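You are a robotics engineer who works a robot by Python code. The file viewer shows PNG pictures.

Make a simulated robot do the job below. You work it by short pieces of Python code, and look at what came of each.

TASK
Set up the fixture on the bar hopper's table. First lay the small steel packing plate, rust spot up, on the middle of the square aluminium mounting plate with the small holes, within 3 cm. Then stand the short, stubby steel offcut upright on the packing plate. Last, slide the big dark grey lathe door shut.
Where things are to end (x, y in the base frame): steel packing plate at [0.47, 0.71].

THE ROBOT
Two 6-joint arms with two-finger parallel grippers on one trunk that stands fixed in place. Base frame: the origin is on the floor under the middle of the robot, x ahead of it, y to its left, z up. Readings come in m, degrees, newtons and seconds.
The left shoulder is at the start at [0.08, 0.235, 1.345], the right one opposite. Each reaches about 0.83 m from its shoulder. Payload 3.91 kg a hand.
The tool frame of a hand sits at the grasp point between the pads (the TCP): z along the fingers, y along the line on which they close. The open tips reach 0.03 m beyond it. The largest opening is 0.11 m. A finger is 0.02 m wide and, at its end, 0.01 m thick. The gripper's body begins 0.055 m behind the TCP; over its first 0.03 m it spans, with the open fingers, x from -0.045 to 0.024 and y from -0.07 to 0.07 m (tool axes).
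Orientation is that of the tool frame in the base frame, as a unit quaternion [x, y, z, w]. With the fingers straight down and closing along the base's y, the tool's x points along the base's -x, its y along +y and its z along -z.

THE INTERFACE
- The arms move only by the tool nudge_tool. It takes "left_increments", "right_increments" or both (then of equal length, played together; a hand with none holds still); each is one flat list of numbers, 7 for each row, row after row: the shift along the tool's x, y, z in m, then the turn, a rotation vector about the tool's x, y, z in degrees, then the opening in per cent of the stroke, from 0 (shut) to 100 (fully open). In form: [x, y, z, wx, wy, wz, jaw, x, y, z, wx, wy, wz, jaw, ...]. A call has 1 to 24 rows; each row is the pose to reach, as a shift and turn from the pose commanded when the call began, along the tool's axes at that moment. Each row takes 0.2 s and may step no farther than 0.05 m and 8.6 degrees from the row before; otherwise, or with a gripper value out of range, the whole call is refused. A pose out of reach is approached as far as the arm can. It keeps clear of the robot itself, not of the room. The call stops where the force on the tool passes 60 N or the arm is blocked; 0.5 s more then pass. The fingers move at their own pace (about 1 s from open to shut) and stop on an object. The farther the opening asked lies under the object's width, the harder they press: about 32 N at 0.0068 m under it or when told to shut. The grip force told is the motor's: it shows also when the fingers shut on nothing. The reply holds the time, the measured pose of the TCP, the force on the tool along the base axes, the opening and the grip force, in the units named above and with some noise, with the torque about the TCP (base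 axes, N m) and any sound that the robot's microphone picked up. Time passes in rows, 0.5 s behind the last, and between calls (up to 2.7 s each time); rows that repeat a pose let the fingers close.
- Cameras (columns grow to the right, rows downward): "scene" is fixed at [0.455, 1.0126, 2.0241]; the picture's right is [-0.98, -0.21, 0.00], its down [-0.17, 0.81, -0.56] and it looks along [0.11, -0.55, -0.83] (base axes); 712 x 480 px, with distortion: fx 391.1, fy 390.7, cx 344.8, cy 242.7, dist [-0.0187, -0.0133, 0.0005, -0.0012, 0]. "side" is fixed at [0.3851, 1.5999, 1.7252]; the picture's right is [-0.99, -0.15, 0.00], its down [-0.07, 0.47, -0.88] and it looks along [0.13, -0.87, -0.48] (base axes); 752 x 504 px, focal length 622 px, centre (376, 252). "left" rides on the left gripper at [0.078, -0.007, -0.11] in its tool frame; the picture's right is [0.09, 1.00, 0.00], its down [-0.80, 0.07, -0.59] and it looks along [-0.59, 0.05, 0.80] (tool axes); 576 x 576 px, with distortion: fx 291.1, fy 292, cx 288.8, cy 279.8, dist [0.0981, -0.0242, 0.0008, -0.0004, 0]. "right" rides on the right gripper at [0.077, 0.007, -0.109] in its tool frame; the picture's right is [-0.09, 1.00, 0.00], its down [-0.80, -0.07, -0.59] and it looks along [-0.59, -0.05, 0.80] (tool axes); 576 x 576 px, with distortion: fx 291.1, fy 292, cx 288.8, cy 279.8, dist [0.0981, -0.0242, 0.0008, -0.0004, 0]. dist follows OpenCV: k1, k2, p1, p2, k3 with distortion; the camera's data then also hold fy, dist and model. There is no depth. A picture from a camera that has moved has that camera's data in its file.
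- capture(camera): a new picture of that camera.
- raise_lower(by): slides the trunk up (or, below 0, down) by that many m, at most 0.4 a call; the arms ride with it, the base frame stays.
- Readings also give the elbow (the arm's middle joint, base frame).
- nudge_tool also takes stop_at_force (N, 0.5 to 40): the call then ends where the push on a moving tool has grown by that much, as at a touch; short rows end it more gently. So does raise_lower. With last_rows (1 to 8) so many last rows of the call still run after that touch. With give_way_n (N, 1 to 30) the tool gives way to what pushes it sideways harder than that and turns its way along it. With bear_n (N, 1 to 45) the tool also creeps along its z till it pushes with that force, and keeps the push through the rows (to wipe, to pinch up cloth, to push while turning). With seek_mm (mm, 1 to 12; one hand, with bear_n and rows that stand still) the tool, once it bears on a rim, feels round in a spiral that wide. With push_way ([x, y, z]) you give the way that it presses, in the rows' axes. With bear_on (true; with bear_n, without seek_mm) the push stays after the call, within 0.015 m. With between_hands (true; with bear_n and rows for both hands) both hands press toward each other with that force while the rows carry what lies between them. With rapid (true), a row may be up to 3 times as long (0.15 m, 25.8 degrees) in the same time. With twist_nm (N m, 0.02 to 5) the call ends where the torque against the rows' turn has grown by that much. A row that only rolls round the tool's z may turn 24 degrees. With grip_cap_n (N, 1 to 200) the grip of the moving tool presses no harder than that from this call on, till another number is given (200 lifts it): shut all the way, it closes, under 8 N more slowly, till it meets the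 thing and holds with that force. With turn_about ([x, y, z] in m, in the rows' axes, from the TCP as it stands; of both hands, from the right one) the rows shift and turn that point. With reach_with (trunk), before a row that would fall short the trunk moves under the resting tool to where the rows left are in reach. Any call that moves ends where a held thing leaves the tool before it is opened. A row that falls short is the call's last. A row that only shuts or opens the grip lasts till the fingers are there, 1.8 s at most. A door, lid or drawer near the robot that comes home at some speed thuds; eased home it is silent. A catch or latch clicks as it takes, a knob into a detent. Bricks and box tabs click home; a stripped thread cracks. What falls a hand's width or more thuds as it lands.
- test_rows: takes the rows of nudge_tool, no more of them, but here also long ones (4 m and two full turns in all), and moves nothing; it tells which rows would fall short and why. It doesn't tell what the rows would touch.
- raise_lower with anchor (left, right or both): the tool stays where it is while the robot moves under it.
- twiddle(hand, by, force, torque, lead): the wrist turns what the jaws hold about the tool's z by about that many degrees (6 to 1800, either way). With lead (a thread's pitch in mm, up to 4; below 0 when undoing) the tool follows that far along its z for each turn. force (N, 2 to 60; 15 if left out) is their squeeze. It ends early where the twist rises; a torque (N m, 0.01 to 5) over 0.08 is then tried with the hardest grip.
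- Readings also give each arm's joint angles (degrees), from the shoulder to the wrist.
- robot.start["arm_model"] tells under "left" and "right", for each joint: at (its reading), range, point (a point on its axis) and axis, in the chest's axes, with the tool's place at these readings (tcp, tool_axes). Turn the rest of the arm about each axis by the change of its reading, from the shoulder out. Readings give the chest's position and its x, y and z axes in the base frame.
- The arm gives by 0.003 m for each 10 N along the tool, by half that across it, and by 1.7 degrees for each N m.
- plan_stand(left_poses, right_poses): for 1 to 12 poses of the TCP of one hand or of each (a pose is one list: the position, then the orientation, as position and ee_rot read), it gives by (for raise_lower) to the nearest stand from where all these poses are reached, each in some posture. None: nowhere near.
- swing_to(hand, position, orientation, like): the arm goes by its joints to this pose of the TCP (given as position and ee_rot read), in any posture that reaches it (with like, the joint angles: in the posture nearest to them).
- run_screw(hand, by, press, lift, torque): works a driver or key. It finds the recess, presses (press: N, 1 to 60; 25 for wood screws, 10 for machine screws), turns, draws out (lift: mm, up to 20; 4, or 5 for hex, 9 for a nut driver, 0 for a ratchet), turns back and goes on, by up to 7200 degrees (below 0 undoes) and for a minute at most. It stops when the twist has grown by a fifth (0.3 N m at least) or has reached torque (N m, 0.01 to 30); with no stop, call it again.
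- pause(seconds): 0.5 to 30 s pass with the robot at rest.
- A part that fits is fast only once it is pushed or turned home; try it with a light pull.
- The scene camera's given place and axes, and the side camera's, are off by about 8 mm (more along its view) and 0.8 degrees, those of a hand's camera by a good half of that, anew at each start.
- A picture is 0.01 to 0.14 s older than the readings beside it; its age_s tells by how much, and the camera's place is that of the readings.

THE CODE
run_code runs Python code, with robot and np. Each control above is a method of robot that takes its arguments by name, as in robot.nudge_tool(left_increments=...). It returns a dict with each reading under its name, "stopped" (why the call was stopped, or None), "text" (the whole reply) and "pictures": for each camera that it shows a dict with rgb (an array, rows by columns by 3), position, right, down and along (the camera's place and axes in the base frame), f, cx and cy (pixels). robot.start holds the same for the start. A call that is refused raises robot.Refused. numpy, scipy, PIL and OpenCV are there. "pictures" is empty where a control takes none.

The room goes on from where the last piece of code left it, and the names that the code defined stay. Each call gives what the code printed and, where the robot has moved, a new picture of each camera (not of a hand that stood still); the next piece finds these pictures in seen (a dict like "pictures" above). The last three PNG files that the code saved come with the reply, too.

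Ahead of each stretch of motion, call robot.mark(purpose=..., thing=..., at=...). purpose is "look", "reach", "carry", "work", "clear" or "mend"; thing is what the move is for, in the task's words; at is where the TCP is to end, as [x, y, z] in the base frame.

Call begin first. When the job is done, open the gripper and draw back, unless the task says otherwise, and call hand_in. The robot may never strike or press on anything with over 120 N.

Request:
begin()

```text
The code runs in /workdir/runs/start0.
clock: 0.0
left_position: [0.3819, 0.3996, 1.3657]
left_ee_rot: [0.0, 1.0, 0.0, 0.0]
left_ft_force: [0.1, 0.0, 0.5]
left_moment: [-0.06, 0.05, 0.04]
left_grip_width: 0.1098
left_grasp_force: 0.1
left_joint angles: [0.0, 142.0, 0.0, 110.4, 140.2, -74.0, 12.9]
left_elbow: [0.1004, 0.4488, 1.6209]
right_position: [0.3963, -0.5627, 1.2822]
right_ee_rot: [0.0, 1.0, 0.0, 0.0]
right_ft_force: [0.0, 0.3, 0.8]
right_moment: [0.03, -0.01, -0.03]
right_grip_width: 0.1102
right_grasp_force: 0.1
right_joint angles: [-3.4, 114.5, 0.0, 93.0, 114.3, -85.4, 1.9]
right_elbow: [0.1027, -0.5515, 1.49]
trunk travel left (down, up): [-0.84, 0.1]
chest position: [0.0045, -0.0003, 1.3451]
chest axes: [[1.0, 0.0, -0.0025], [0.0, 1.0, 0.0007], [0.0025, -0.0007, 1.0]]
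at 0 s; pictures: scene, right, left, side
```

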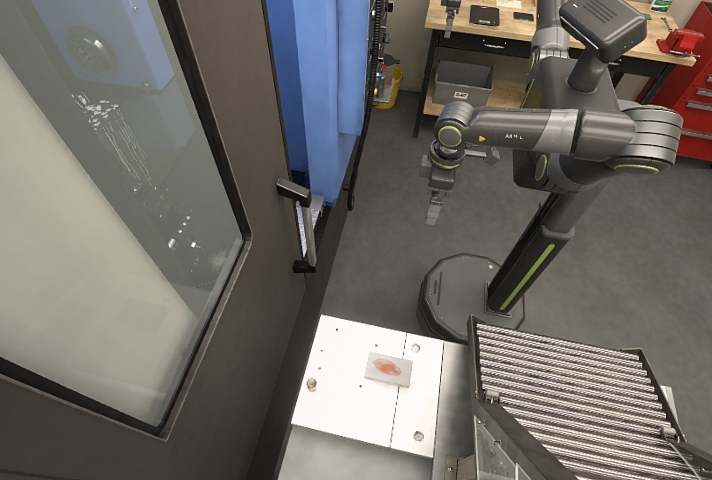

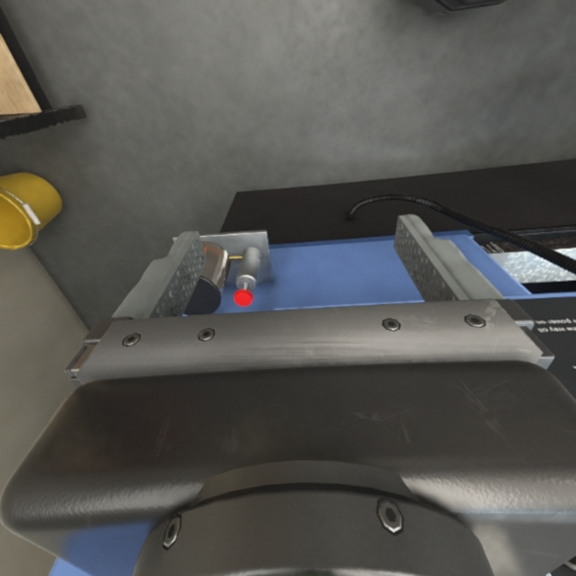

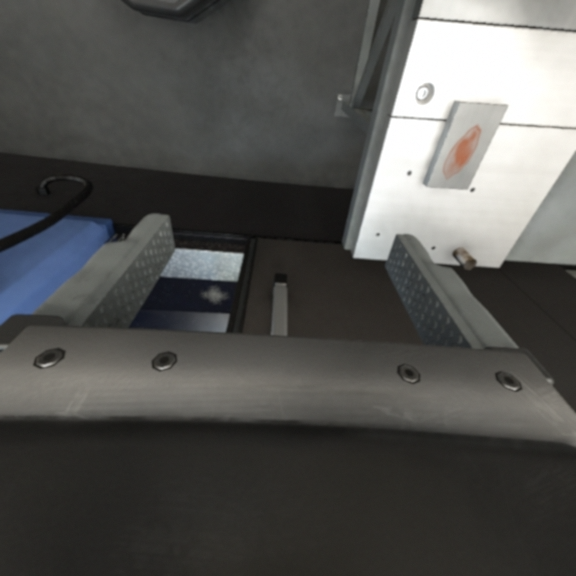

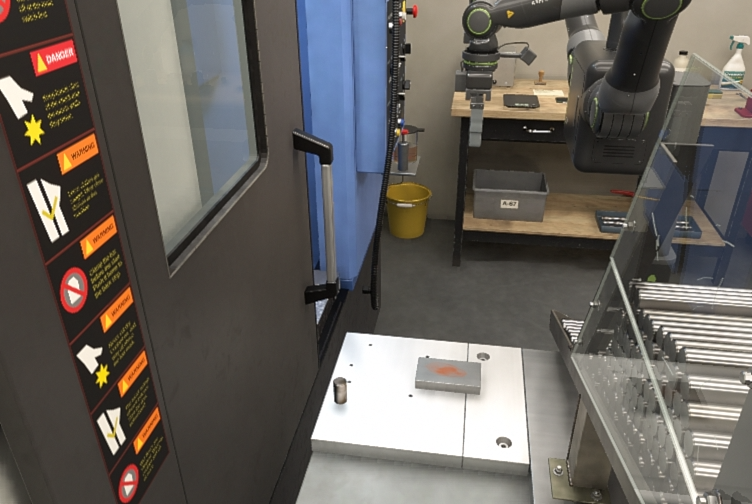

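```python
import numpy as np, cv2
from PIL import Image
S=robot.start
print(S.keys())
for k,v in S['pictures'].items():
    print(k,{a:(b if a!='rgb' else b.shape) for a,b in v.items()})
print(S['arm_model'])
def crop(p,box,s,name):
    im=Image.fromarray(p['rgb']).crop(box); im=im.resize((im.width*s,im.height*s),Image.BICUBIC); im.save(name)
P=S['pictures']
crop(P['scene'],(280,300,480,470),5,'a.png')
crop(P['side'],(300,320,550,490),4,'b.png')
crop(P['left'],(340,0,576,290),4,'c.png')
```

```text
dict_keys(['stopped', 'text', 'clock', 'left_position', 'left_ee_rot', 'left_ft_force', 'left_moment', 'left_grip_width', 'left_grasp_force', 'left_joint angles', 'left_elbow', 'right_position', 'right_ee_rot', 'right_ft_force', 'right_moment', 'right_grip_width', 'right_grasp_force', 'right_joint angles', 'right_elbow', 'trunk travel left (down, up)', 'chest position', 'chest axes', 'pictures', 'arm_model'])
scene {'position': array([0.455 , 1.0126, 2.0241]), 'right': array([-0.9787, -0.2054,  0.    ]), 'down': array([-0.1703,  0.8113, -0.5593]), 'along': array([ 0.1149, -0.5474, -0.829 ]), 'f': 391.1, 'cx': 344.8, 'cy': 242.7, 'fy': 390.7, 'dist': array([-0.0187, -0.0133,  0.0005, -0.0012,  0.    ]), 'model': 'radial', 'age_s': 0.104, 'rgb': (480, 712, 3)}
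right {'position': array([ 0.3194, -0.5563,  1.3916]), 'right': array([ 0.0876,  0.9961, -0.0015]), 'down': array([ 0.8015, -0.0696,  0.594 ]), 'along': array([ 0.5915, -0.0532, -0.8045]), 'f': 291.1, 'cx': 288.8, 'cy': 279.8, 'fy': 292.0, 'dist': array([ 0.0981, -0.0242,  0.0008, -0.0004,  0.    ]), 'model': 'radial', 'age_s': 0.112, 'rgb': (576, 576, 3)}
left {'position': array([0.3041, 0.393 , 1.4751]), 'right': array([-8.790e-02,  9.961e-01,  3.000e-04]), 'down': array([0.8007, 0.0704, 0.5949]), 'along': array([ 0.5926,  0.0525, -0.8038]), 'f': 291.1, 'cx': 288.8, 'cy': 279.8, 'fy': 292.0, 'dist': array([ 0.0981, -0.0242,  0.0008, -0.0004,  0.    ]), 'model': 'radial', 'age_s': 0.126, 'rgb': (576, 576, 3)}
side {'position': array([0.3851, 1.5999, 1.7252]), 'right': array([-0.9887, -0.1501,  0.    ]), 'down': array([-0.0717,  0.4723, -0.8785]), 'along': array([ 0.1318, -0.8686, -0.4777]), 'f': 621.7, 'cx': 376.0, 'cy': 252.0, 'age_s': 0.096, 'rgb': (504, 752, 3)}
{'left': {'at': [0.05, 141.97, 0.0, 110.36, 140.16, -74.0, 12.89], 'range': [[-66.0, 170.0], [-23.0, 147.0], [0.0, 0.0], [2.0, 144.0], [-164.0, 164.0], [-115.0, 115.0], [-172.0, 172.0]], 'point': [[0.0766, 0.1659, 0.0003], [0.0766, 0.2359, 0.0002], [0.0764, 0.3007, 0.0829], [0.0958, 0.4517, 0.2758], [0.1898, 0.4434, 0.2655], [0.3748, 0.401, 0.2121], [0.3751, 0.401, 0.1571]], 'axis': [[0.0006, -0.9691, -0.2467], [1.0, -0.0002, 0.0033], [0.0, 0.0, 0.0], [0.0022, 0.7873, -0.6166], [-0.9384, 0.2147, 0.2708], [-0.2231, -0.9748, -0.0002], [-0.005, 0.0009, 1.0]], 'slides': [False, False, False, False, False, False, False], 'tcp': [0.3758, 0.4009, 0.0221], 'tool_axes': [[-1.0, 0.0, -0.005], [0.0, 1.0, -0.0009], [0.005, -0.0009, -1.0]]}, 'right': {'at': [-3.36, 114.46, 0.0, 92.99, 114.29, -85.4, 1.89], 'range': [[-66.0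, 170.0], [-23.0, 147.0], [0.0, 0.0], [2.0, 144.0], [-164.0, 164.0], [-115.0, 115.0], [-172.0, 172.0]], 'point': [[0.0766, -0.1641, 0.0005], [0.0756, -0.2341, 0.0006], [0.0766, -0.3296, 0.0441], [0.0988, -0.5529, 0.1445], [0.1925, -0.568, 0.1457], [0.3891, -0.5615, 0.1308], [0.3893, -0.5615, 0.0758]], 'axis': [[-0.0006, -0.9687, 0.2481], [-0.9984, 0.0146, 0.0543], [0.0, 0.0, 0.0], [0.0555, 0.4143, 0.9084], [0.9966, 0.0329, -0.0759], [0.0331, -0.9995, 0.001], [0.0043, -0.0009, -1.0]], 'slides': [False, False, False, False, False, False, False], 'tcp': [0.3899, -0.5617, -0.0592], 'tool_axes': [[-1.0, -0.0002, -0.0043], [-0.0002, 1.0, -0.0009], [0.0043, -0.0009, -1.0]]}}
at 0 s; pictures: a.png, b.png, c.png
```

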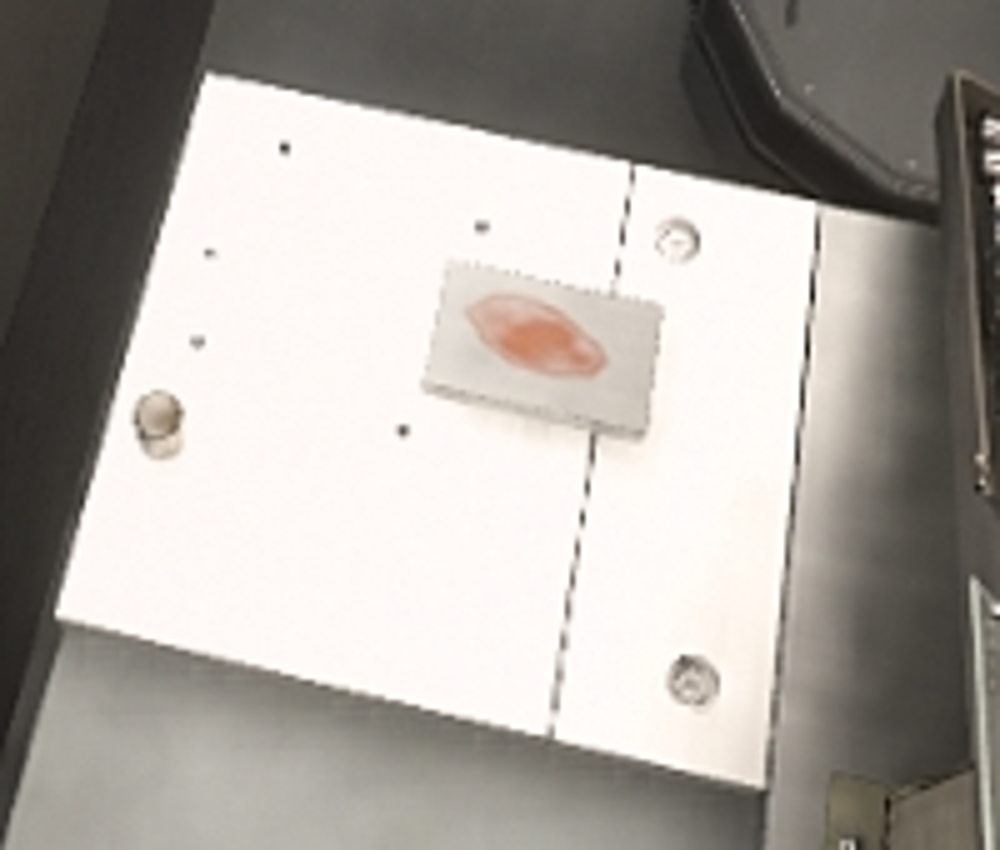

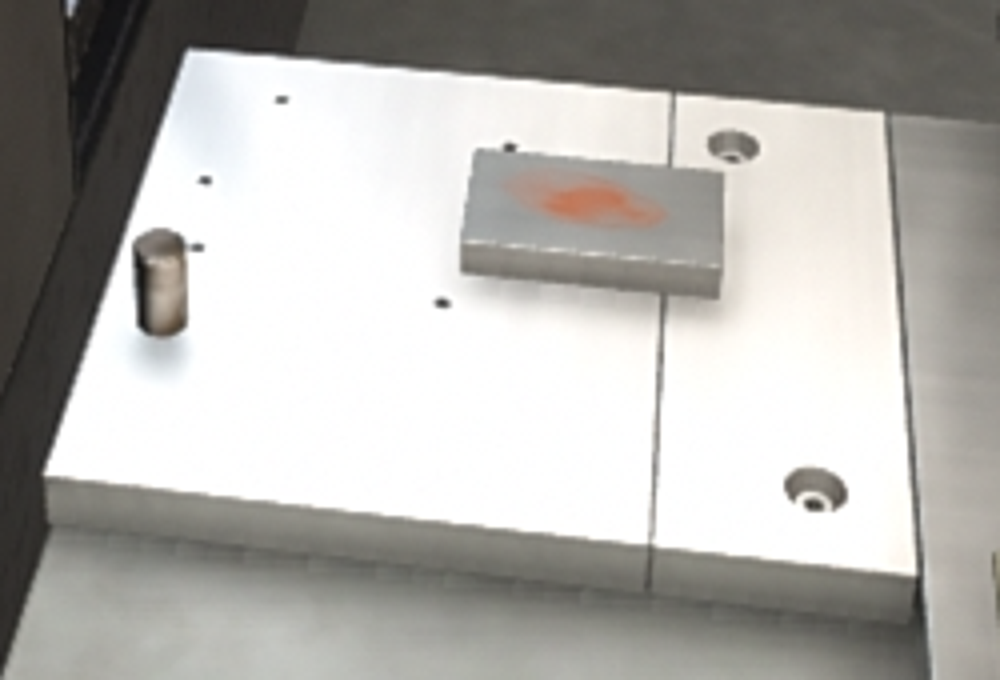

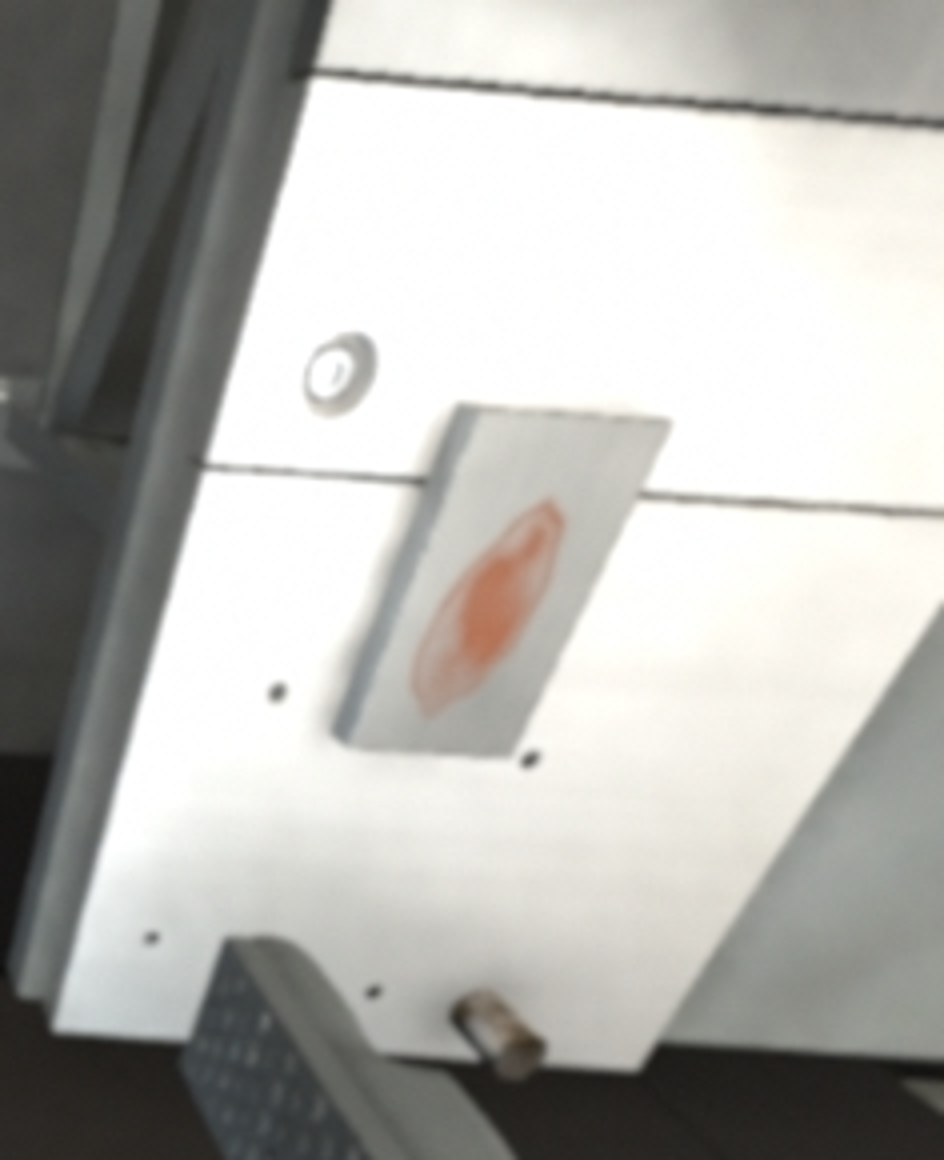

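```python
from scipy.spatial.transform import Rotation as R
from scipy.optimize import least_squares
def Kd(p):
    return np.array([[p['f'],0,p['cx']],[0,p.get('fy',p['f']),p['cy']],[0,0,1.]]), np.array(p.get('dist',np.zeros(5)),float)
def Rc(p): return np.array([p['right'],p['down'],p['along']]).T
def ray(p,uv):
    K,d=Kd(p); n=cv2.undistortPoints(np.array([[uv]],float),K,d)[0,0]
    v=Rc(p)@np.array([n[0],n[1],1]); return np.array(p['position']),v/np.linalg.norm(v)
def proj(p,X):
    K,d=Kd(p); X=np.atleast_2d(X); c=(X-p['position'])@Rc(p)
    return cv2.projectPoints(c,np.zeros(3),np.zeros(3),K,d)[0][:,0]
def tri(obs):
    A=np.zeros((3,3));b=np.zeros(3)
    for p,uv in obs:
        o,v=ray(p,uv);M=np.eye(3)-np.outer(v,v);A+=M;b+=M@o
    X=np.linalg.solve(A,b)
    return X,[np.round(proj(p,X)[0]-uv,1) for p,uv in obs]
def onz(p,uv,z):
    o,v=ray(p,uv);return o+v*(z-o[2])/v[2]
a=lambda u,v:(280+u/5-.5,300+v/5-.5)
b=lambda u,v:(300+u/4-.5,320+v/4-.5)
c=lambda u,v:(340+u/4-.5,v/4-.5)
pts={
'm_far+x':(a(207,72),b(189,47),c(52,1031)),
'm_near+x':(a(56,617),b(45,475),c(640,1070)),
'm_far-x':(a(634,163),b(673,92),c(203,466)),
'm_near-x':(a(551,736),b(652,546),None),
'e_far':(a(819,203),b(887,113),c(312,73)),
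'e_near':(a(765,787),b(918,575),None),
'h1':(a(284,148),b(281,99),c(152,938)),
'h2':(a(482,227),b(510,147),c(277,692)),
'h3':(a(403,430),b(442,302),c(530,760)),
'h4':(a(198,342),b(197,247),c(374,992)),
'h5':(a(210,253),b(205,180),None),
'bolt':(a(678,240),b(733,146),c(340,374)),
'p_far+x':(a(449,260),b(476,149),c(352,746)),
'p_far-x':(a(664,303),b(724,171),c(477,405)),
'p_near+x':(a(424,380),b(461,240),c(513,757)),
'p_near-x':(a(645,428),b(722,265),c(672,421)),
'cyl_top':(a(158,413),b(158,244),c(520,1058)),
}
for k,v in pts.items():
    X,e=tri([(P[n],np.array(u)) for n,u in zip(['scene','side','left'],v) if u is not None]);print(k,X.round(4),e)
crop(P['scene'],(250,150,380,300),6,'a.png')
crop(P['side'],(270,100,400,360),4,'b.png')
crop(P['left'],(100,200,340,350),4,'c.png')
```

```text
m_far+x [0.6144 0.5592 0.9548] [array([ 2.6, -2.4]), array([-4.4,  1.3]), array([ 2.5, -1.1])]
m_near+x [0.6166 0.8645 0.9534] [array([ 3.6, -2.3]), array([-5.7,  1.9]), array([ 2.3, -0.1])]
m_far-x [0.3616 0.561  0.9518] [array([ 2.4, -3. ]), array([-4. ,  2.8]), array([ 4. , -1.5])]
m_near-x [0.3642 0.8758 0.969 ] [array([3.3, 0.5]), array([-5.1, -0.1])]
e_far [0.2545 0.5623 0.9504] [array([ 2.6, -3.2]), array([-4. ,  3.4]), array([ 5. , -1.8])]
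e_near [0.2612 0.8778 0.9715] [array([3.4, 0.6]), array([-5.1,  0. ])]
h1 [0.5593 0.5961 0.954 ] [array([ 2.8, -2.3]), array([-4.4,  1.7]), array([ 2.4, -0.6])]
h2 [0.4408 0.6176 0.9525] [array([ 2.5, -2.7]), array([-4.3,  2.4]), array([ 3.3, -1.1])]
h3 [0.4628 0.7363 0.9532] [array([ 3.1, -2.8]), array([-4.9,  2.8]), array([ 3.4, -0.5])]
h4 [0.5806 0.7143 0.9538] [array([ 3. , -2.4]), array([-5. ,  1.9]), array([ 2.5, -0.6])]
h5 [0.5824 0.6768 0.9686] [array([3. , 0.3]), array([-4.3, -0.4])]
bolt [0.3312 0.6015 0.9518] [array([ 2.6, -2.9]), array([-4. ,  3.1]), array([ 4.1, -1. ])]
p_far+x [0.4554 0.6476 0.9729] [array([ 2.7, -2.5]), array([-4.3,  2.4]), array([ 3.1, -0.8])]
p_far-x [0.3367 0.6457 0.9706] [array([ 2.8, -2.8]), array([-4.1,  3.1]), array([ 4. , -0.6])]
p_near+x [0.4563 0.715  0.9732] [array([ 3. , -2.3]), array([-4.6,  2.4]), array([ 2.9, -0.3])]
p_near-x [0.3381 0.7148 0.972 ] [array([ 3.2, -2.6]), array([-4.6,  3.1]), array([ 3.9, -0.3])]
cyl_top [0.5866 0.7667 0.9991] [array([ 3.1, -2.3]), array([-5. ,  1.8]), array([ 2.6, -0.4])]
at 0 s; pictures: a.png, b.png, c.png
```

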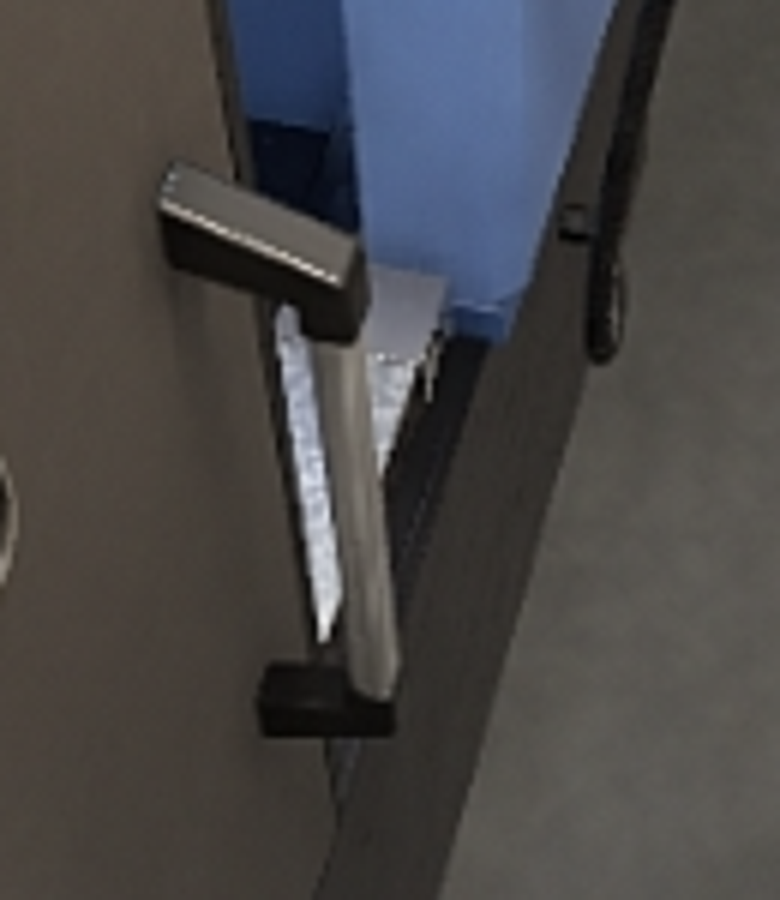

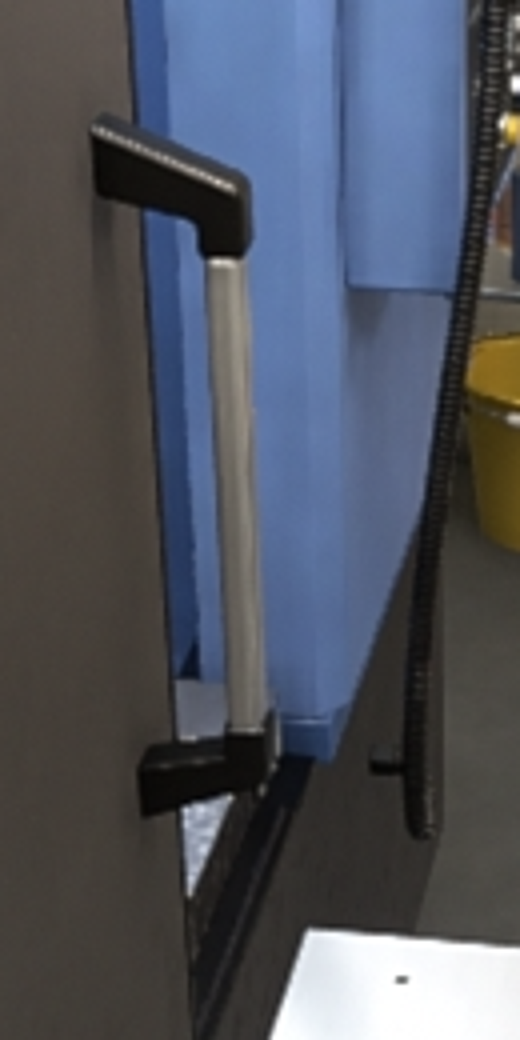

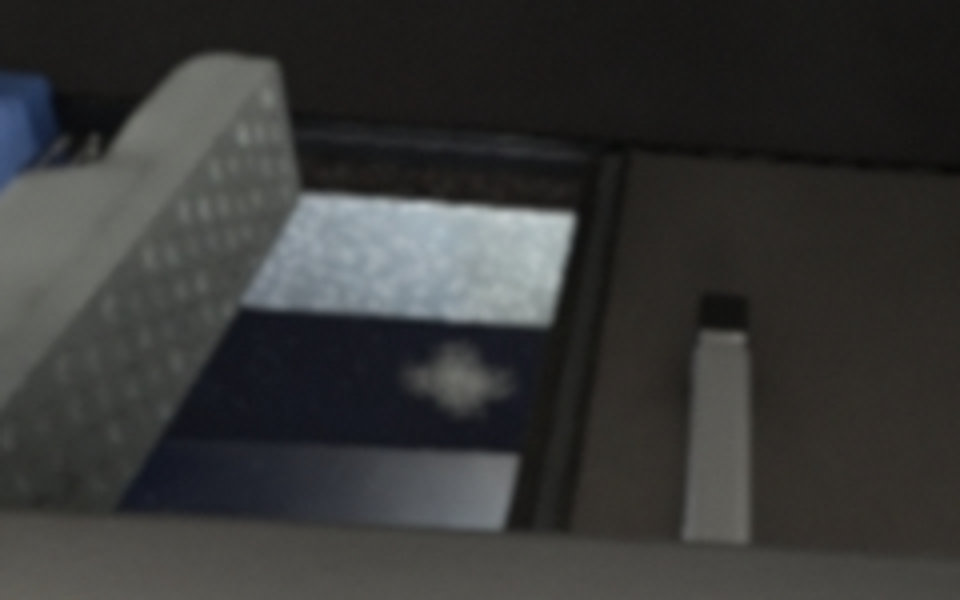

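```python
def avgcap(cam,n=4):
    ps=[robot.capture(camera=cam)['pictures'][cam] for i in range(n)]
    p=dict(ps[-1]); p['rgb']=np.mean([q['rgb'].astype(float) for q in ps],0).round().astype(np.uint8)
    for k in ['position','right','down','along']: p[k]=np.mean([q[k] for q in ps],0)
    return p
P0={k:avgcap(k) for k in ['scene','side','left','right']}
crop(P0['side'],(420,0,560,160),6,'a.png')
crop(P0['side'],(500,0,752,504),3,'b.png')
crop(P0['scene'],(400,80,712,480),3,'c.png')
```

```text
at 0 s; pictures: a.png, b.png, c.png
```

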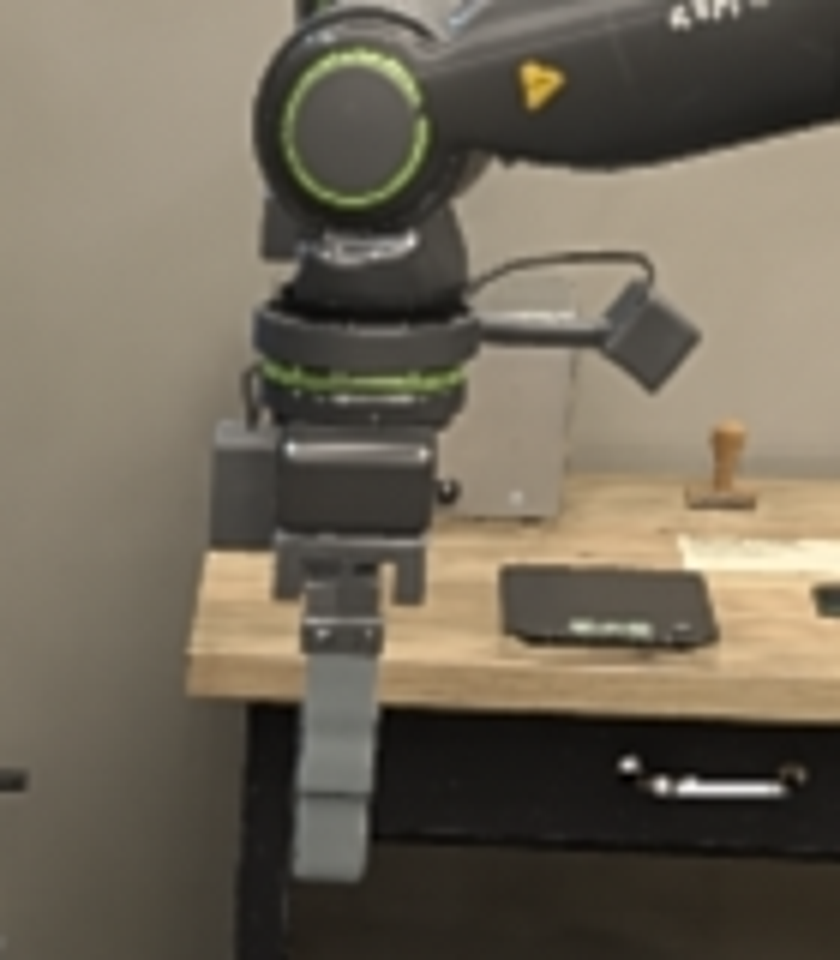

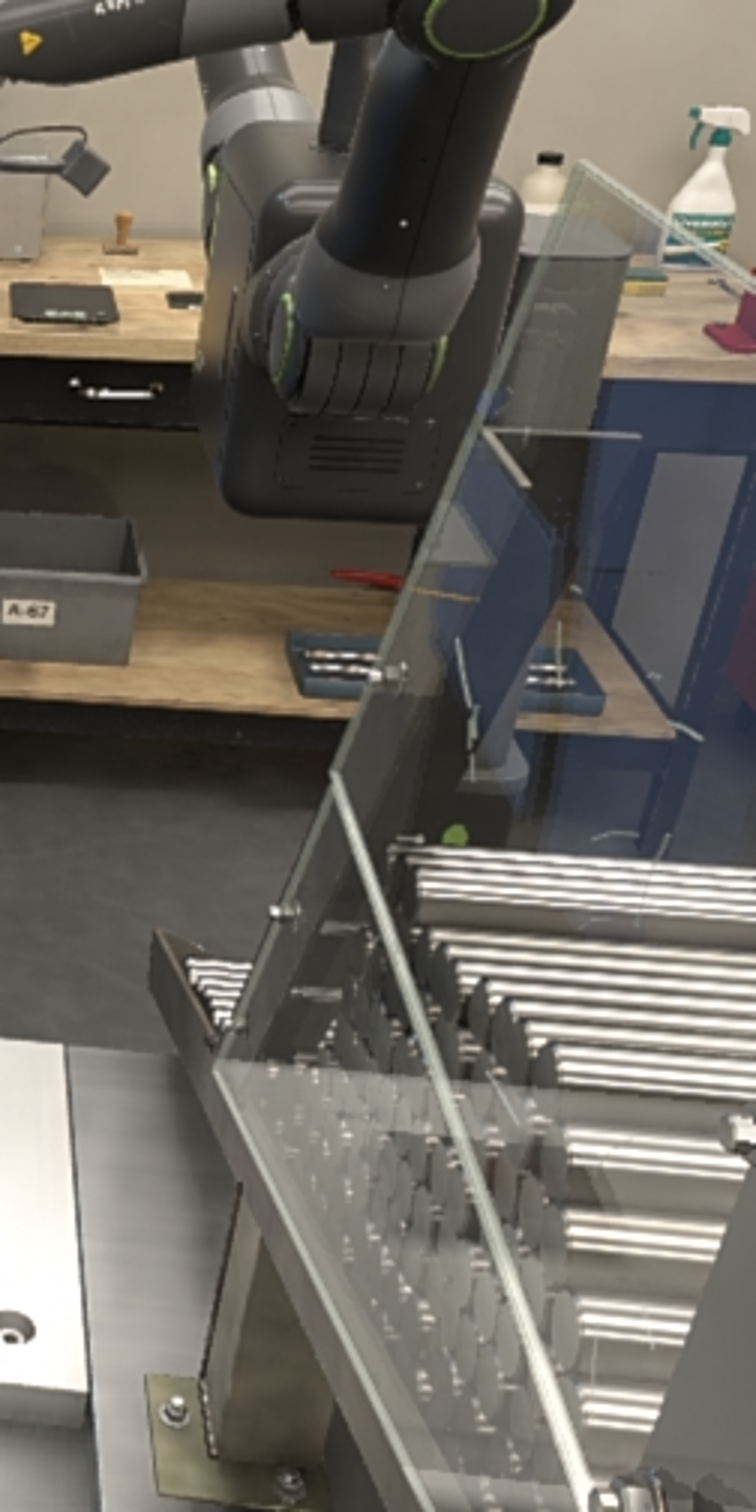

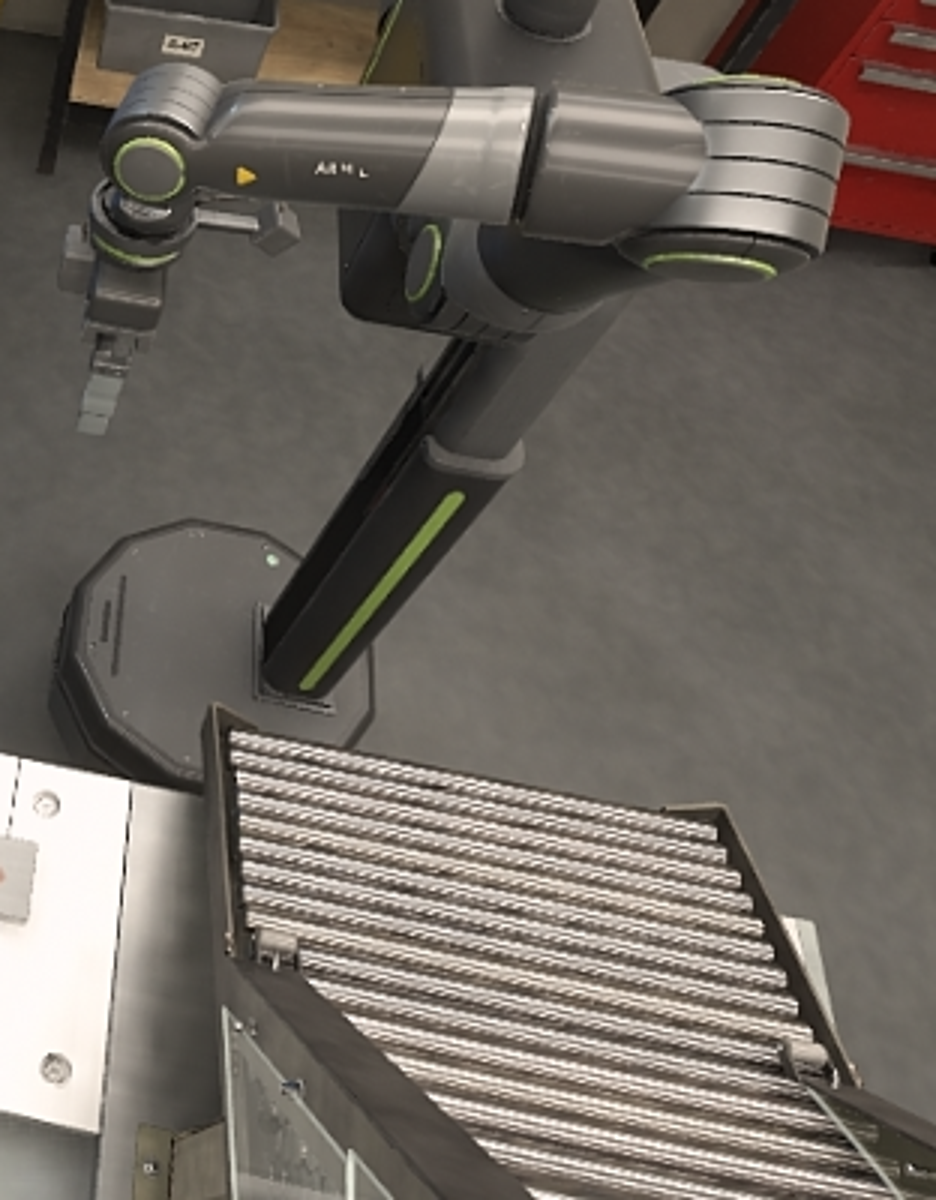

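```python
def cv(x0,y0,s): return lambda u,v:np.array([x0+u/s-.5,y0+v/s-.5])
OBS={}  # name -> list of (camname,pic,uv)
def add(n,cam,p,uv): OBS.setdefault(n,[]).append((cam,p,np.array(uv,float)))
for k,v in pts.items():
    for n,u in zip(['scene','side','left'],v):
        if u is not None: add(k,n,P0[n],u)
sa=cv(420,0,6); sb=cv(500,0,3); sc=cv(400,80,3)
add('tip0','side',P0['side'],sa(329,880)); add('tip0','scene',P0['scene'],sc(92,433))
add('ring0','side',P0['side'],sa(356,128)); add('ring0','scene',P0['scene'],sc(149,168))
add('hop_corner','side',P0['side'],sb(158,930)); add('hop_corner','scene',P0['scene'],sc(214,704))
add('glass_low','side',P0['side'],sb(217,1068)); add('glass_low','scene',P0['scene'],sc(224,1008))
add('glass_mid','side',P0['side'],sb(335,773)); add('glass_mid','scene',P0['scene'],sc(350,1152))
ha=cv(250,150,6);hb=cv(270,100,4);hc=cv(100,200,4)
add('hd_top_in','scene',P0['scene'],ha(160,201));add('hd_top_in','side',P0['side'],hb(92,128))
add('hd_top_out','scene',P0['scene'],ha(341,282));add('hd_top_out','side',P0['side'],hb(238,189))
add('bar_low','scene',P0['scene'],ha(397,688));add('bar_low','side',P0['side'],hb(267,724));add('bar_low','left',P0['left'],hc(723,332))
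add('blue_low','scene',P0['scene'],ha(505,343));add('blue_low','side',P0['side'],hb(331,761));add('blue_low','left',P0['left'],hc(46,77))
KNOWN={'tip0':(np.array([0.3819,0.3996+0.062,1.3657-0.03]),[.002,.004,.002]),
       'ring0':(np.array([0.3819+.223*.045,0.3996+.975*.045,1.3657+0.19]),[.003,.012,.002])}
PLANES=[['m_far+x','m_near+x','m_far-x','m_near-x','e_far','e_near','h1','h2','h3','h4','h5','bolt'],['p_far+x','p_far-x','p_near+x','p_near-x']]
CAMS=['scene','side','left']
def corr(p,d):
    q=dict(p);M=Rc(p);q['position']=np.array(p['position'])+M@d[:3];M=M@R.from_rotvec(d[3:]).as_matrix()
    q['right'],q['down'],q['along']=M.T;return q
def BA(show=True):
    global D,XS
    names=list(OBS); X0=[tri([(p,uv) for _,p,uv in OBS[n]])[0] if len(OBS[n])>1 else KNOWN[n][0] for n in names]
    def f(x):
        d=dict(zip(CAMS,x[:18].reshape(3,6)));X=dict(zip(names,x[18:].reshape(-1,3)));r=[]
        for cn in CAMS:
            s=np.array([.005,.005,.008]+[np.radians(.5)]*3)*(0.55 if cn=='left' else 1); r+=list(d[cn]/s)
        for n in names:
            for cn,p,uv in OBS[n]: r+=list((proj(corr(p,d[cn]),X[n])[0]-uv)/0.5)
            if n in KNOWN: r+=list((X[n]-KNOWN[n][0])/KNOWN[n][1])
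        for pl in PLANES:
            z=np.array([X[n][2] for n in pl]); r+=list((z-z.mean())/.0005)
        return np.array(r)
    s=least_squares(f,np.r_[np.zeros(18),np.ravel(X0)],loss='soft_l1',f_scale=2,x_scale=0.01)
    D=dict(zip(CAMS,s.x[:18].reshape(3,6)));XS=dict(zip(names,s.x[18:].reshape(-1,3)))
    if show:
        print('cost',s.cost)
        for cn in CAMS: print(cn,(D[cn][:3]*1000).round(1),np.degrees(D[cn][3:]).round(2))
        for n in names: print(n,XS[n].round(4),[float(np.linalg.norm(proj(corr(p,D[cn]),XS[n])[0]-uv).round(1)) for cn,p,uv in OBS[n]])
BA()
```

```text
cost 13.523819493316926
scene [-1.6 -3.3  2.8] [ 0.21  0.05 -0.85]
side [-2.  -0.9 -3.6] [-0.24 -0.51  0.07]
left [ 2.  -0.1  6. ] [0.06 0.07 0.13]
m_far+x [0.62   0.5577 0.9499] [0.1, 0.2, 0.2]
m_near+x [0.62   0.8633 0.9496] [0.1, 0.3, 0.3]
m_far-x [0.3664 0.5582 0.9498] [0.3, 0.1, 0.0]
m_near-x [0.3661 0.8635 0.9497] [0.3, 0.3]
e_far [0.2595 0.5589 0.9497] [0.2, 0.3, 0.2]
e_near [0.2603 0.8631 0.9497] [0.1, 0.1]
h1 [0.5641 0.5945 0.9498] [0.3, 0.2, 0.3]
h2 [0.4452 0.6152 0.9498] [0.2, 0.1, 0.1]
h3 [0.4665 0.7335 0.9499] [0.3, 0.3, 0.1]
h4 [0.5848 0.7127 0.9498] [0.1, 0.1, 0.1]
h5 [0.5906 0.6634 0.9498] [0.1, 0.1]
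bolt [0.3355 0.5985 0.9499] [0.0, 0.3, 0.1]
p_far+x [0.4596 0.6452 0.97  ] [0.1, 0.2, 0.1]
p_far-x [0.3407 0.6425 0.9697] [0.1, 0.4, 0.3]
p_near+x [0.46   0.7126 0.97  ] [0.4, 0.1, 0.3]
p_near-x [0.3415 0.7115 0.97  ] [0.4, 0.1, 0.1]
cyl_top [0.5905 0.7651 0.9952] [0.1, 0.1, 0.0]
tip0 [0.3814 0.46   1.336 ] [0.5, 0.7]
ring0 [0.3904 0.4285 1.5559] [0.1, 0.1]
hop_corner [0.1984 0.4871 1.0009] [0.0, 0.1]
glass_low [0.2081 0.7846 1.1117] [0.2, 0.2]
glass_mid [0.2083 0.9002 1.3533] [0.0, 0.1]
hd_top_in [0.7492 0.4188 1.3347] [0.1, 0.1]
hd_top_out [0.6751 0.4203 1.3066] [0.5, 0.4]
bar_low [0.6735 0.4112 0.9823] [0.9, 0.2, 0.6]
blue_low [ 0.7435 -0.102   0.6304] [0.2, 0.0, 0.1]
at 0 s; pictures: none, as the robot has not moved
```

```python
AM=S['arm_model']['left']
CH=np.array(S['chest position']);CA=np.array(S['chest axes']).T
def fk(q,dz=0):
    Rm=np.eye(3);t=np.zeros(3);ps=[]
    for i in range(7):
        ax=np.array(AM['axis'][i]);pt=np.array(AM['point'][i]); ps.append(Rm@pt+t)
        if np.linalg.norm(ax)<.5: continue
        Ri=R.from_rotvec(ax/np.linalg.norm(ax)*np.radians(q[i]-AM['at'][i])).as_matrix()
        t=t+Rm@(pt-Ri@pt);Rm=Rm@Ri
    o=CH+[0,0,dz]
    return CA@(Rm@AM['tcp']+t)+o, CA@Rm@np.array(AM['tool_axes']).T, np.array([CA@p+o for p in ps])
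q0=np.array(S['left_joint angles']); print(fk(q0))
LO=np.array([r[0] for r in AM['range']]);HI=np.array([r[1] for r in AM['range']]);IDX=[0,1,3,4,5,6]
def ik(p,M,qi,dz=0):
    def f(x):
        q=np.zeros(7);q[IDX]=x;a,b,_=fk(q,dz)
        return np.r_[(a-p)*1000,np.degrees(R.from_matrix(b@M.T).as_rotvec())*3]
    s=least_squares(f,np.clip(np.array(qi)[IDX],LO[IDX]+.01,HI[IDX]-.01),bounds=(LO[IDX],HI[IDX]))
    q=np.zeros(7);q[IDX]=s.x;return q,np.linalg.norm(s.fun)
M0=np.diag([-1.,1,-1])
def ori(yaw,tilt,roll=0):
    # fingers lean outwards along heading yaw by tilt
    return R.from_euler('z',yaw,degrees=True).as_matrix()@R.from_euler('y',-tilt,degrees=True).as_matrix()@M0@R.from_euler('z',roll,degrees=True).as_matrix()
np.set_printoptions(suppress=True,precision=4,linewidth=160)
for dz in [0,-0.1,-0.2]:
    print('dz',dz)
    for n,p,M in [('pick',[.4,.678,.984],ori(0,0)),('place',[.473,.711,.984],ori(0,0)),('place15',[.473,.711,.984],ori(0,15)),('place25',[.473,.711,.984],ori(0,25))]+[('cyl%d'%t,[.583,.757,.99],ori(46,t)) for t in [30,35,40,45,50,55,60]]+[('door0',[.68,.41,1.15],ori(0,90)),('door1',[.68,-.03,1.15],ori(0,90)),('door0',[.68,.41,1.15],ori(0,60)),('door1',[.68,-.03,1.15],ori(0,60))]:
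        q,e=ik(np.array(p),M,q0,dz);ps=fk(q,dz)[2];print(n,q.round(0),round(e,1),'elbow',ps[3].round(2),'wrist',ps[5].round(2))
```

```text
(array([0.38013202, 0.40039386, 1.36622096]), array([[-1.00001516e+00, -1.54625085e-04,  9.54663718e-04],
       [-1.48692259e-04,  1.00000058e+00, -3.30701174e-04],
       [-9.54613856e-04, -3.30844162e-04, -1.00001576e+00]]), array([[0.08110075, 0.16559979, 1.34532463],
       [0.08108535, 0.23559986, 1.34527364],
       [0.08114809, 0.30029864, 1.42805336],
       [0.10116092, 0.45106687, 1.62107266],
       [0.19511859, 0.44275954, 1.61039637],
       [0.37990064, 0.40038569, 1.55622412],
       [0.37997814, 0.400417  , 1.50122318]]))
dz 0
pick [  9.  64.   0.  62.  63. -87. -23.] 0.0 elbow [0.14 0.55 1.2 ] wrist [0.4  0.68 1.17]
place [ 39.  56.   0.  24.  44. -83. -42.] 0.0 elbow [0.27 0.51 1.22] wrist [0.47 0.71 1.17]
place15 [ 22.  61.   0.  44.  64. -74. -36.] 0.0 elbow [0.19 0.54 1.2 ] wrist [0.42 0.71 1.17]
place25 [ 13.  63.   0.  50.  76. -63. -36.] 0.0 elbow [0.16 0.54 1.2 ] wrist [0.39 0.71 1.16]
cyl30 [ 50.  51.   0.   7.  35. -44.   2.] 8.0 elbow [0.32 0.48 1.24] wrist [0.51 0.68 1.15]
cyl35 [ 47.  51.   0.  12.  35. -42.   5.] 0.0 elbow [0.31 0.48 1.23] wrist [0.51 0.68 1.15]
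cyl40 [ 37.  51.   0.  27.  33. -42.  14.] 0.0 elbow [0.28 0.49 1.2 ] wrist [0.5  0.67 1.14]
cyl45 [ 33.  51.   0.  33.  29. -39.  20.] 0.0 elbow [0.26 0.49 1.18] wrist [0.49 0.66 1.12]
cyl50 [ 29.  50.   0.  38.  25. -34.  26.] 0.0 elbow [0.25 0.49 1.17] wrist [0.48 0.65 1.11]
cyl55 [ 27.  49.   0.  40.  18. -30.  33.] 0.0 elbow [0.24 0.49 1.16] wrist [0.47 0.64 1.1 ]
cyl60 [ 25.  48.   0.  41.   9. -26.  42.] 0.0 elbow [0.23 0.49 1.15] wrist [0.47 0.64 1.08]
door0 [ 18.  33.   0.  90.  19. -19.  15.] 0.0 elbow [0.21 0.42 1.08] wrist [0.49 0.41 1.15]
door1 [-36. 147.   0. 135. 116.  50.   0.] 388.9 elbow [0.23 0.44 1.59] wrist [0.33 0.36 1.33]
door0 [-54. 147.   0.  99. 112.  35.  26.] 119.9 elbow [0.27 0.45 1.53] wrist [0.43 0.49 1.29]
door1 [-32. 147.   0. 134. 114.  39.  16.] 383.3 elbow [0.22 0.44 1.6 ] wrist [0.33 0.36 1.34]
dz -0.1
pick [  9.  76.   0.  70.  74. -93. -17.] 0.0 elbow [0.13 0.57 1.16] wrist [0.4  0.68 1.17]
place [ 37.  64.   0.  40.  49. -98. -35.] 0.0 elbow [0.24 0.53 1.15] wrist [0.47 0.71 1.17]
place15 [ 21.  70.   0.  54.  70. -83. -28.] 0.0 elbow [0.18 0.56 1.15] wrist [0.42 0.71 1.17]
place25 [ 11.  74.   0.  61.  82. -69. -27.] 0.0 elbow [0.14 0.57 1.15] wrist [0.39 0.71 1.16]
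cyl30 [ 46.  57.   0.  30.  35. -64.  11.] 0.0 elbow [0.29 0.51 1.15] wrist [0.52 0.69 1.15]
cyl35 [ 39.  58.   0.  39.  35. -62.  16.] 0.0 elbow [0.27 0.51 1.13] wrist [0.51 0.68 1.15]
cyl40 [ 34.  58.   0.  46.  34. -58.  21.] 0.0 elbow [0.25 0.52 1.12] wrist [0.5  0.67 1.14]
cyl45 [ 30.  58.   0.  50.  32. -54.  25.] 0.0 elbow [0.23 0.52 1.11] wrist [0.49 0.66 1.12]
cyl50 [ 27.  58.   0.  54.  28. -50.  30.] 0.0 elbow [0.22 0.52 1.1 ] wrist [0.48 0.65 1.11]
cyl55 [ 24.  58.   0.  57.  24. -46.  35.] 0.0 elbow [0.21 0.52 1.09] wrist [0.47 0.64 1.1 ]
cyl60 [ 22.  57.   0.  59.  18. -41.  41.] 0.0 elbow [0.2  0.52 1.08] wrist [0.47 0.64 1.08]
door0 [ 24.  41.   0.  99.  20. -33.  22.] 0.0 elbow [0.24 0.46 1.02] wrist [0.49 0.41 1.15]
door1 [-25. 147.   0. 135. 118.  47.   3.] 360.6 elbow [0.19 0.43 1.51] wrist [0.34 0.35 1.27]
door0 [-44. 147.   0.  99. 112.  27.  29.] 85.9 elbow [0.25 0.44 1.47] wrist [0.44 0.48 1.26]
door1 [-22. 147.   0. 134. 115.  35.  21.] 358.1 elbow [0.18 0.43 1.52] wrist [0.34 0.35 1.29]
dz -0.2
pick [  13.   85.    0.   72.   82. -100.  -16.] 0.0 elbow [0.13 0.58 1.12] wrist [0.4  0.68 1.17]
place [  44.   69.    0.   43.   48. -109.  -34.] 0.0 elbow [0.25 0.54 1.09] wrist [0.47 0.71 1.17]
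place15 [ 27.  77.   0.  57.  73. -93. -25.] 0.0 elbow [0.18 0.57 1.09] wrist [0.42 0.71 1.17]
place25 [ 14.  83.   0.  63.  88. -77. -23.] 0.0 elbow [0.14 0.58 1.11] wrist [0.39 0.71 1.16]
cyl30 [ 52.  62.   0.  37.  34. -77.  11.] 0.0 elbow [0.29 0.52 1.09] wrist [0.52 0.69 1.15]
cyl35 [ 45.  63.   0.  45.  36. -74.  16.] 0.0 elbow [0.27 0.53 1.07] wrist [0.51 0.68 1.15]
cyl40 [ 40.  64.   0.  51.  36. -70.  20.] 0.0 elbow [0.25 0.53 1.06] wrist [0.5  0.67 1.14]
cyl45 [ 35.  65.   0.  56.  35. -66.  25.] 0.0 elbow [0.24 0.54 1.05] wrist [0.49 0.66 1.12]
cyl50 [ 31.  65.   0.  61.  33. -61.  29.] 0.0 elbow [0.22 0.54 1.04] wrist [0.48 0.65 1.11]
cyl55 [ 28.  65.   0.  64.  30. -57.  34.] 0.0 elbow [0.21 0.54 1.04] wrist [0.47 0.64 1.1 ]
cyl60 [ 25.  65.   0.  67.  26. -52.  39.] 0.0 elbow [0.2  0.55 1.03] wrist [0.47 0.64 1.08]
door0 [ 34.  48.   0. 102.  26. -45.  24.] 0.0 elbow [0.27 0.48 0.97] wrist [0.49 0.41 1.15]
door1 [-15. 147.   0. 134. 120.  43.   8.] 341.9 elbow [0.16 0.43 1.43] wrist [0.34 0.34 1.22]
door0 [-32. 147.   0.  97. 102.  18.  42.] 68.3 elbow [0.22 0.44 1.4 ] wrist [0.46 0.47 1.23]
door1 [-12. 147.   0. 132. 113.  31.  29.] 343.0 elbow [0.15 0.43 1.43] wrist [0.34 0.34 1.23]
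at 0 s; pictures: none, as the robot has not moved
```

```python
from scipy.spatial.transform import Slerp
from scipy.interpolate import BSpline
Pc=np.array(S['left_position']);Mc=R.from_quat(S['left_ee_rot']).as_matrix();Jc=100.
def rows_of(poses):
    out=[]
    for p,M,j in poses:
        out+=list(Mc.T@(np.array(p)-Pc))+list(np.degrees(R.from_matrix(Mc.T@M).as_rotvec()))+[j]
    return [float(x) for x in out]
def bez(cp,t):
    cp=np.array(cp,float)
    while len(cp)>1: cp=cp[:-1]*(1-t)+cp[1:]*t
    return cp[0]
def ease(n,r=0.3):
    t=(np.arange(n)+.5)/n; v=np.minimum(1,np.minimum(t,1-t)/r); return np.cumsum(v)/v.sum()
def path(cps,M=None,j=None,n=10,start=None,rot=(0,1),jaw=(0,1)):
    p0,Ma,j0=start if start else (Pc,Mc,Jc)
    M=Ma if M is None else M; j=j0 if j is None else j
    cp=[p0]+list(cps); T=np.linspace(0,1,400); C=np.array([bez(cp,t) for t in T])
    L=np.r_[0,np.cumsum(np.linalg.norm(np.diff(C,axis=0),axis=1))]+T*1e-9; L/=L[-1]
    sl=Slerp([0,1],R.from_matrix([Ma,M])); u=lambda s,w:float(np.clip((s-w[0])/(w[1]-w[0]),0,1))
    return [(bez(cp,np.interp(s,L,T)),sl(u(s,rot)).as_matrix(),j0+(j-j0)*u(s,jaw)) for s in ease(n)]
def show(r):
    print(r['text'])
def go(poses,**kw):
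    global Pc,Mc,Jc,last
    r=robot.nudge_tool(left_increments=rows_of(poses),**kw); last=r
    Pc,Mc,Jc=np.array(poses[-1][0],float),poses[-1][1],poses[-1][2]
    if r['stopped']: print('STOPPED',r['stopped']); Pc=np.array(r['left_position'])
    print('\n'.join(l for l in r['text'].split('\n') if not l.startswith('right_'))); print('cmd',Pc); return r
def test(poses,qi=None):
    print(robot.test_rows(left_increments=rows_of(poses))['text'])
    q=np.array(last['left_joint angles']) if qi is None else qi
    for p,M,j in poses:
        q,e=ik(np.array(p),M,q,last['chest position'][2]-CH[2]);ps=fk(q,last['chest position'][2]-CH[2])[2];print(np.round(p,3),round(j),q.round(0),round(e,1),'el',ps[3].round(2),'wr',ps[5].round(2))
last=S
ps=path([[.39,.58,1.26],[.4005,.678,1.16],[.4005,.678,1.06]],M=ori(0.5,0),n=16)
test(ps)
```

```text
every row is in reach
[0.382 0.403 1.364] 100 [ -1. 142.   0. 110. 140. -74.  13.] 0.0 el [0.1  0.45 1.62] wr [0.38 0.4  1.55]
[0.383 0.413 1.358] 100 [ -1. 139.   0. 110. 137. -75.  13.] 0.0 el [0.1  0.46 1.61] wr [0.38 0.41 1.55]
[0.383 0.43  1.347] 100 [ -1. 135.   0. 109. 133. -76.  13.] 0.0 el [0.1  0.48 1.59] wr [0.38 0.43 1.54]
[0.385 0.454 1.332] 100 [ -0. 129.   0. 107. 128. -79.  14.] 0.0 el [0.1  0.51 1.57] wr [0.38 0.45 1.52]
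[0.386 0.484 1.312] 100 [  0. 122.   0. 105. 121. -82.  13.] 0.0 el [0.1  0.53 1.53] wr [0.39 0.48 1.5 ]
[0.388 0.515 1.29 ] 100 [  1. 114.   0. 102. 114. -86.  11.] 0.0 el [0.1  0.55 1.49] wr [0.39 0.52 1.48]
[0.39  0.546 1.267] 100 [  3. 107.   0.  98. 107. -90.   9.] 0.5 el [0.1  0.57 1.45] wr [0.39 0.55 1.46]
[0.392 0.575 1.242] 100 [  0. 104.   0.  94. 104. -89.   4.] 0.0 el [0.1  0.58 1.43] wr [0.39 0.57 1.43]
[0.394 0.602 1.215] 100 [  3.  97.   0.  89.  97. -93.   0.] 0.0 el [0.1  0.58 1.39] wr [0.39 0.6  1.41]
[0.396 0.628 1.186] 100 [  5.  91.   0.  84.  90. -95.  -4.] 0.0 el [0.11 0.59 1.35] wr [0.4  0.63 1.38]
[0.398 0.649 1.155] 100 [  6.  85.   0.  79.  84. -95.  -9.] 0.0 el [0.12 0.58 1.32] wr [0.4  0.65 1.34]
[0.399 0.665 1.122] 100 [  8.  81.   0.  75.  79. -95. -13.] 0.0 el [0.12 0.58 1.29] wr [0.4  0.67 1.31]
[0.4   0.674 1.096] 100 [  8.  77.   0.  72.  75. -94. -15.] 0.0 el [0.13 0.58 1.27] wr [0.4  0.67 1.29]
[0.4   0.677 1.076] 100 [  9.  75.   0.  70.  73. -93. -17.] 0.0 el [0.13 0.57 1.26] wr [0.4  0.68 1.27]
[0.4   0.678 1.064] 100 [  9.  73.   0.  69.  72. -92. -18.] 0.0 el [0.13 0.57 1.25] wr [0.4  0.68 1.25]
[0.4   0.678 1.06 ] 100 [  9.  73.   0.  69.  71. -92. -18.] 0.0 el [0.13 0.57 1.25] wr [0.4  0.68 1.25]
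at 0 s; pictures: scene, side
```

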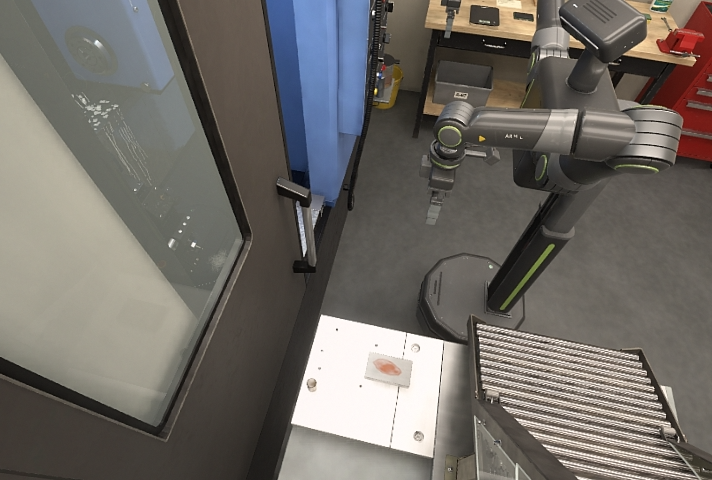

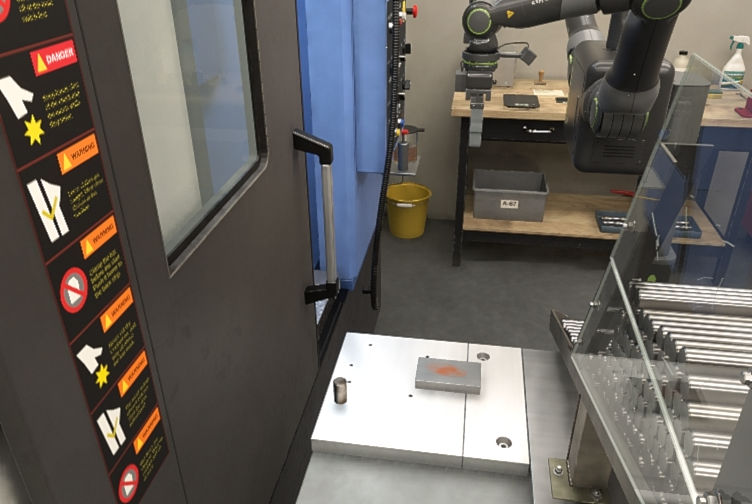

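```python
robot.mark(purpose='reach',thing='steel packing plate',at=[.4005,.678,.984])
ps=path([[.39,.58,1.26],[.4005,.678,1.16],[.4005,.678,1.05]],M=ori(0.5,0),n=16)
r=go(ps)
P1={k:avgcap(k) for k in ['scene','side','left']}
crop(P1['left'],(0,0,576,400),2,'a.png')
crop(P1['side'],(300,220,600,490),4,'b.png')
```

```text
clock: 4.4
left_position: [0.3995, 0.6771, 1.0504]
left_ee_rot: [-0.005, 1.0, -0.001, -0.001]
left_ft_force: [0.4, -0.1, 0.2]
left_moment: [0.01, -0.04, 0.05]
left_grip_width: 0.1098
left_grasp_force: 0.0
left_joint angles: [8.2, 72.2, 0.0, 68.2, 70.9, -91.0, -18.1]
left_elbow: [0.1283, 0.5653, 1.2437]
left joints allow a turn about the tool's z of: [150.0, -190.0]
trunk travel left (down, up): [-0.84, 0.1]
chest position: [0.0034, 0.0002, 1.3452]
chest axes: [[1.0, 0.0, -0.0026], [0.0, 1.0, -0.0003], [0.0026, 0.0003, 1.0]]
cmd [0.4005 0.678  1.05  ]
at 4 s; pictures: scene, left, side, a.png, b.png
```

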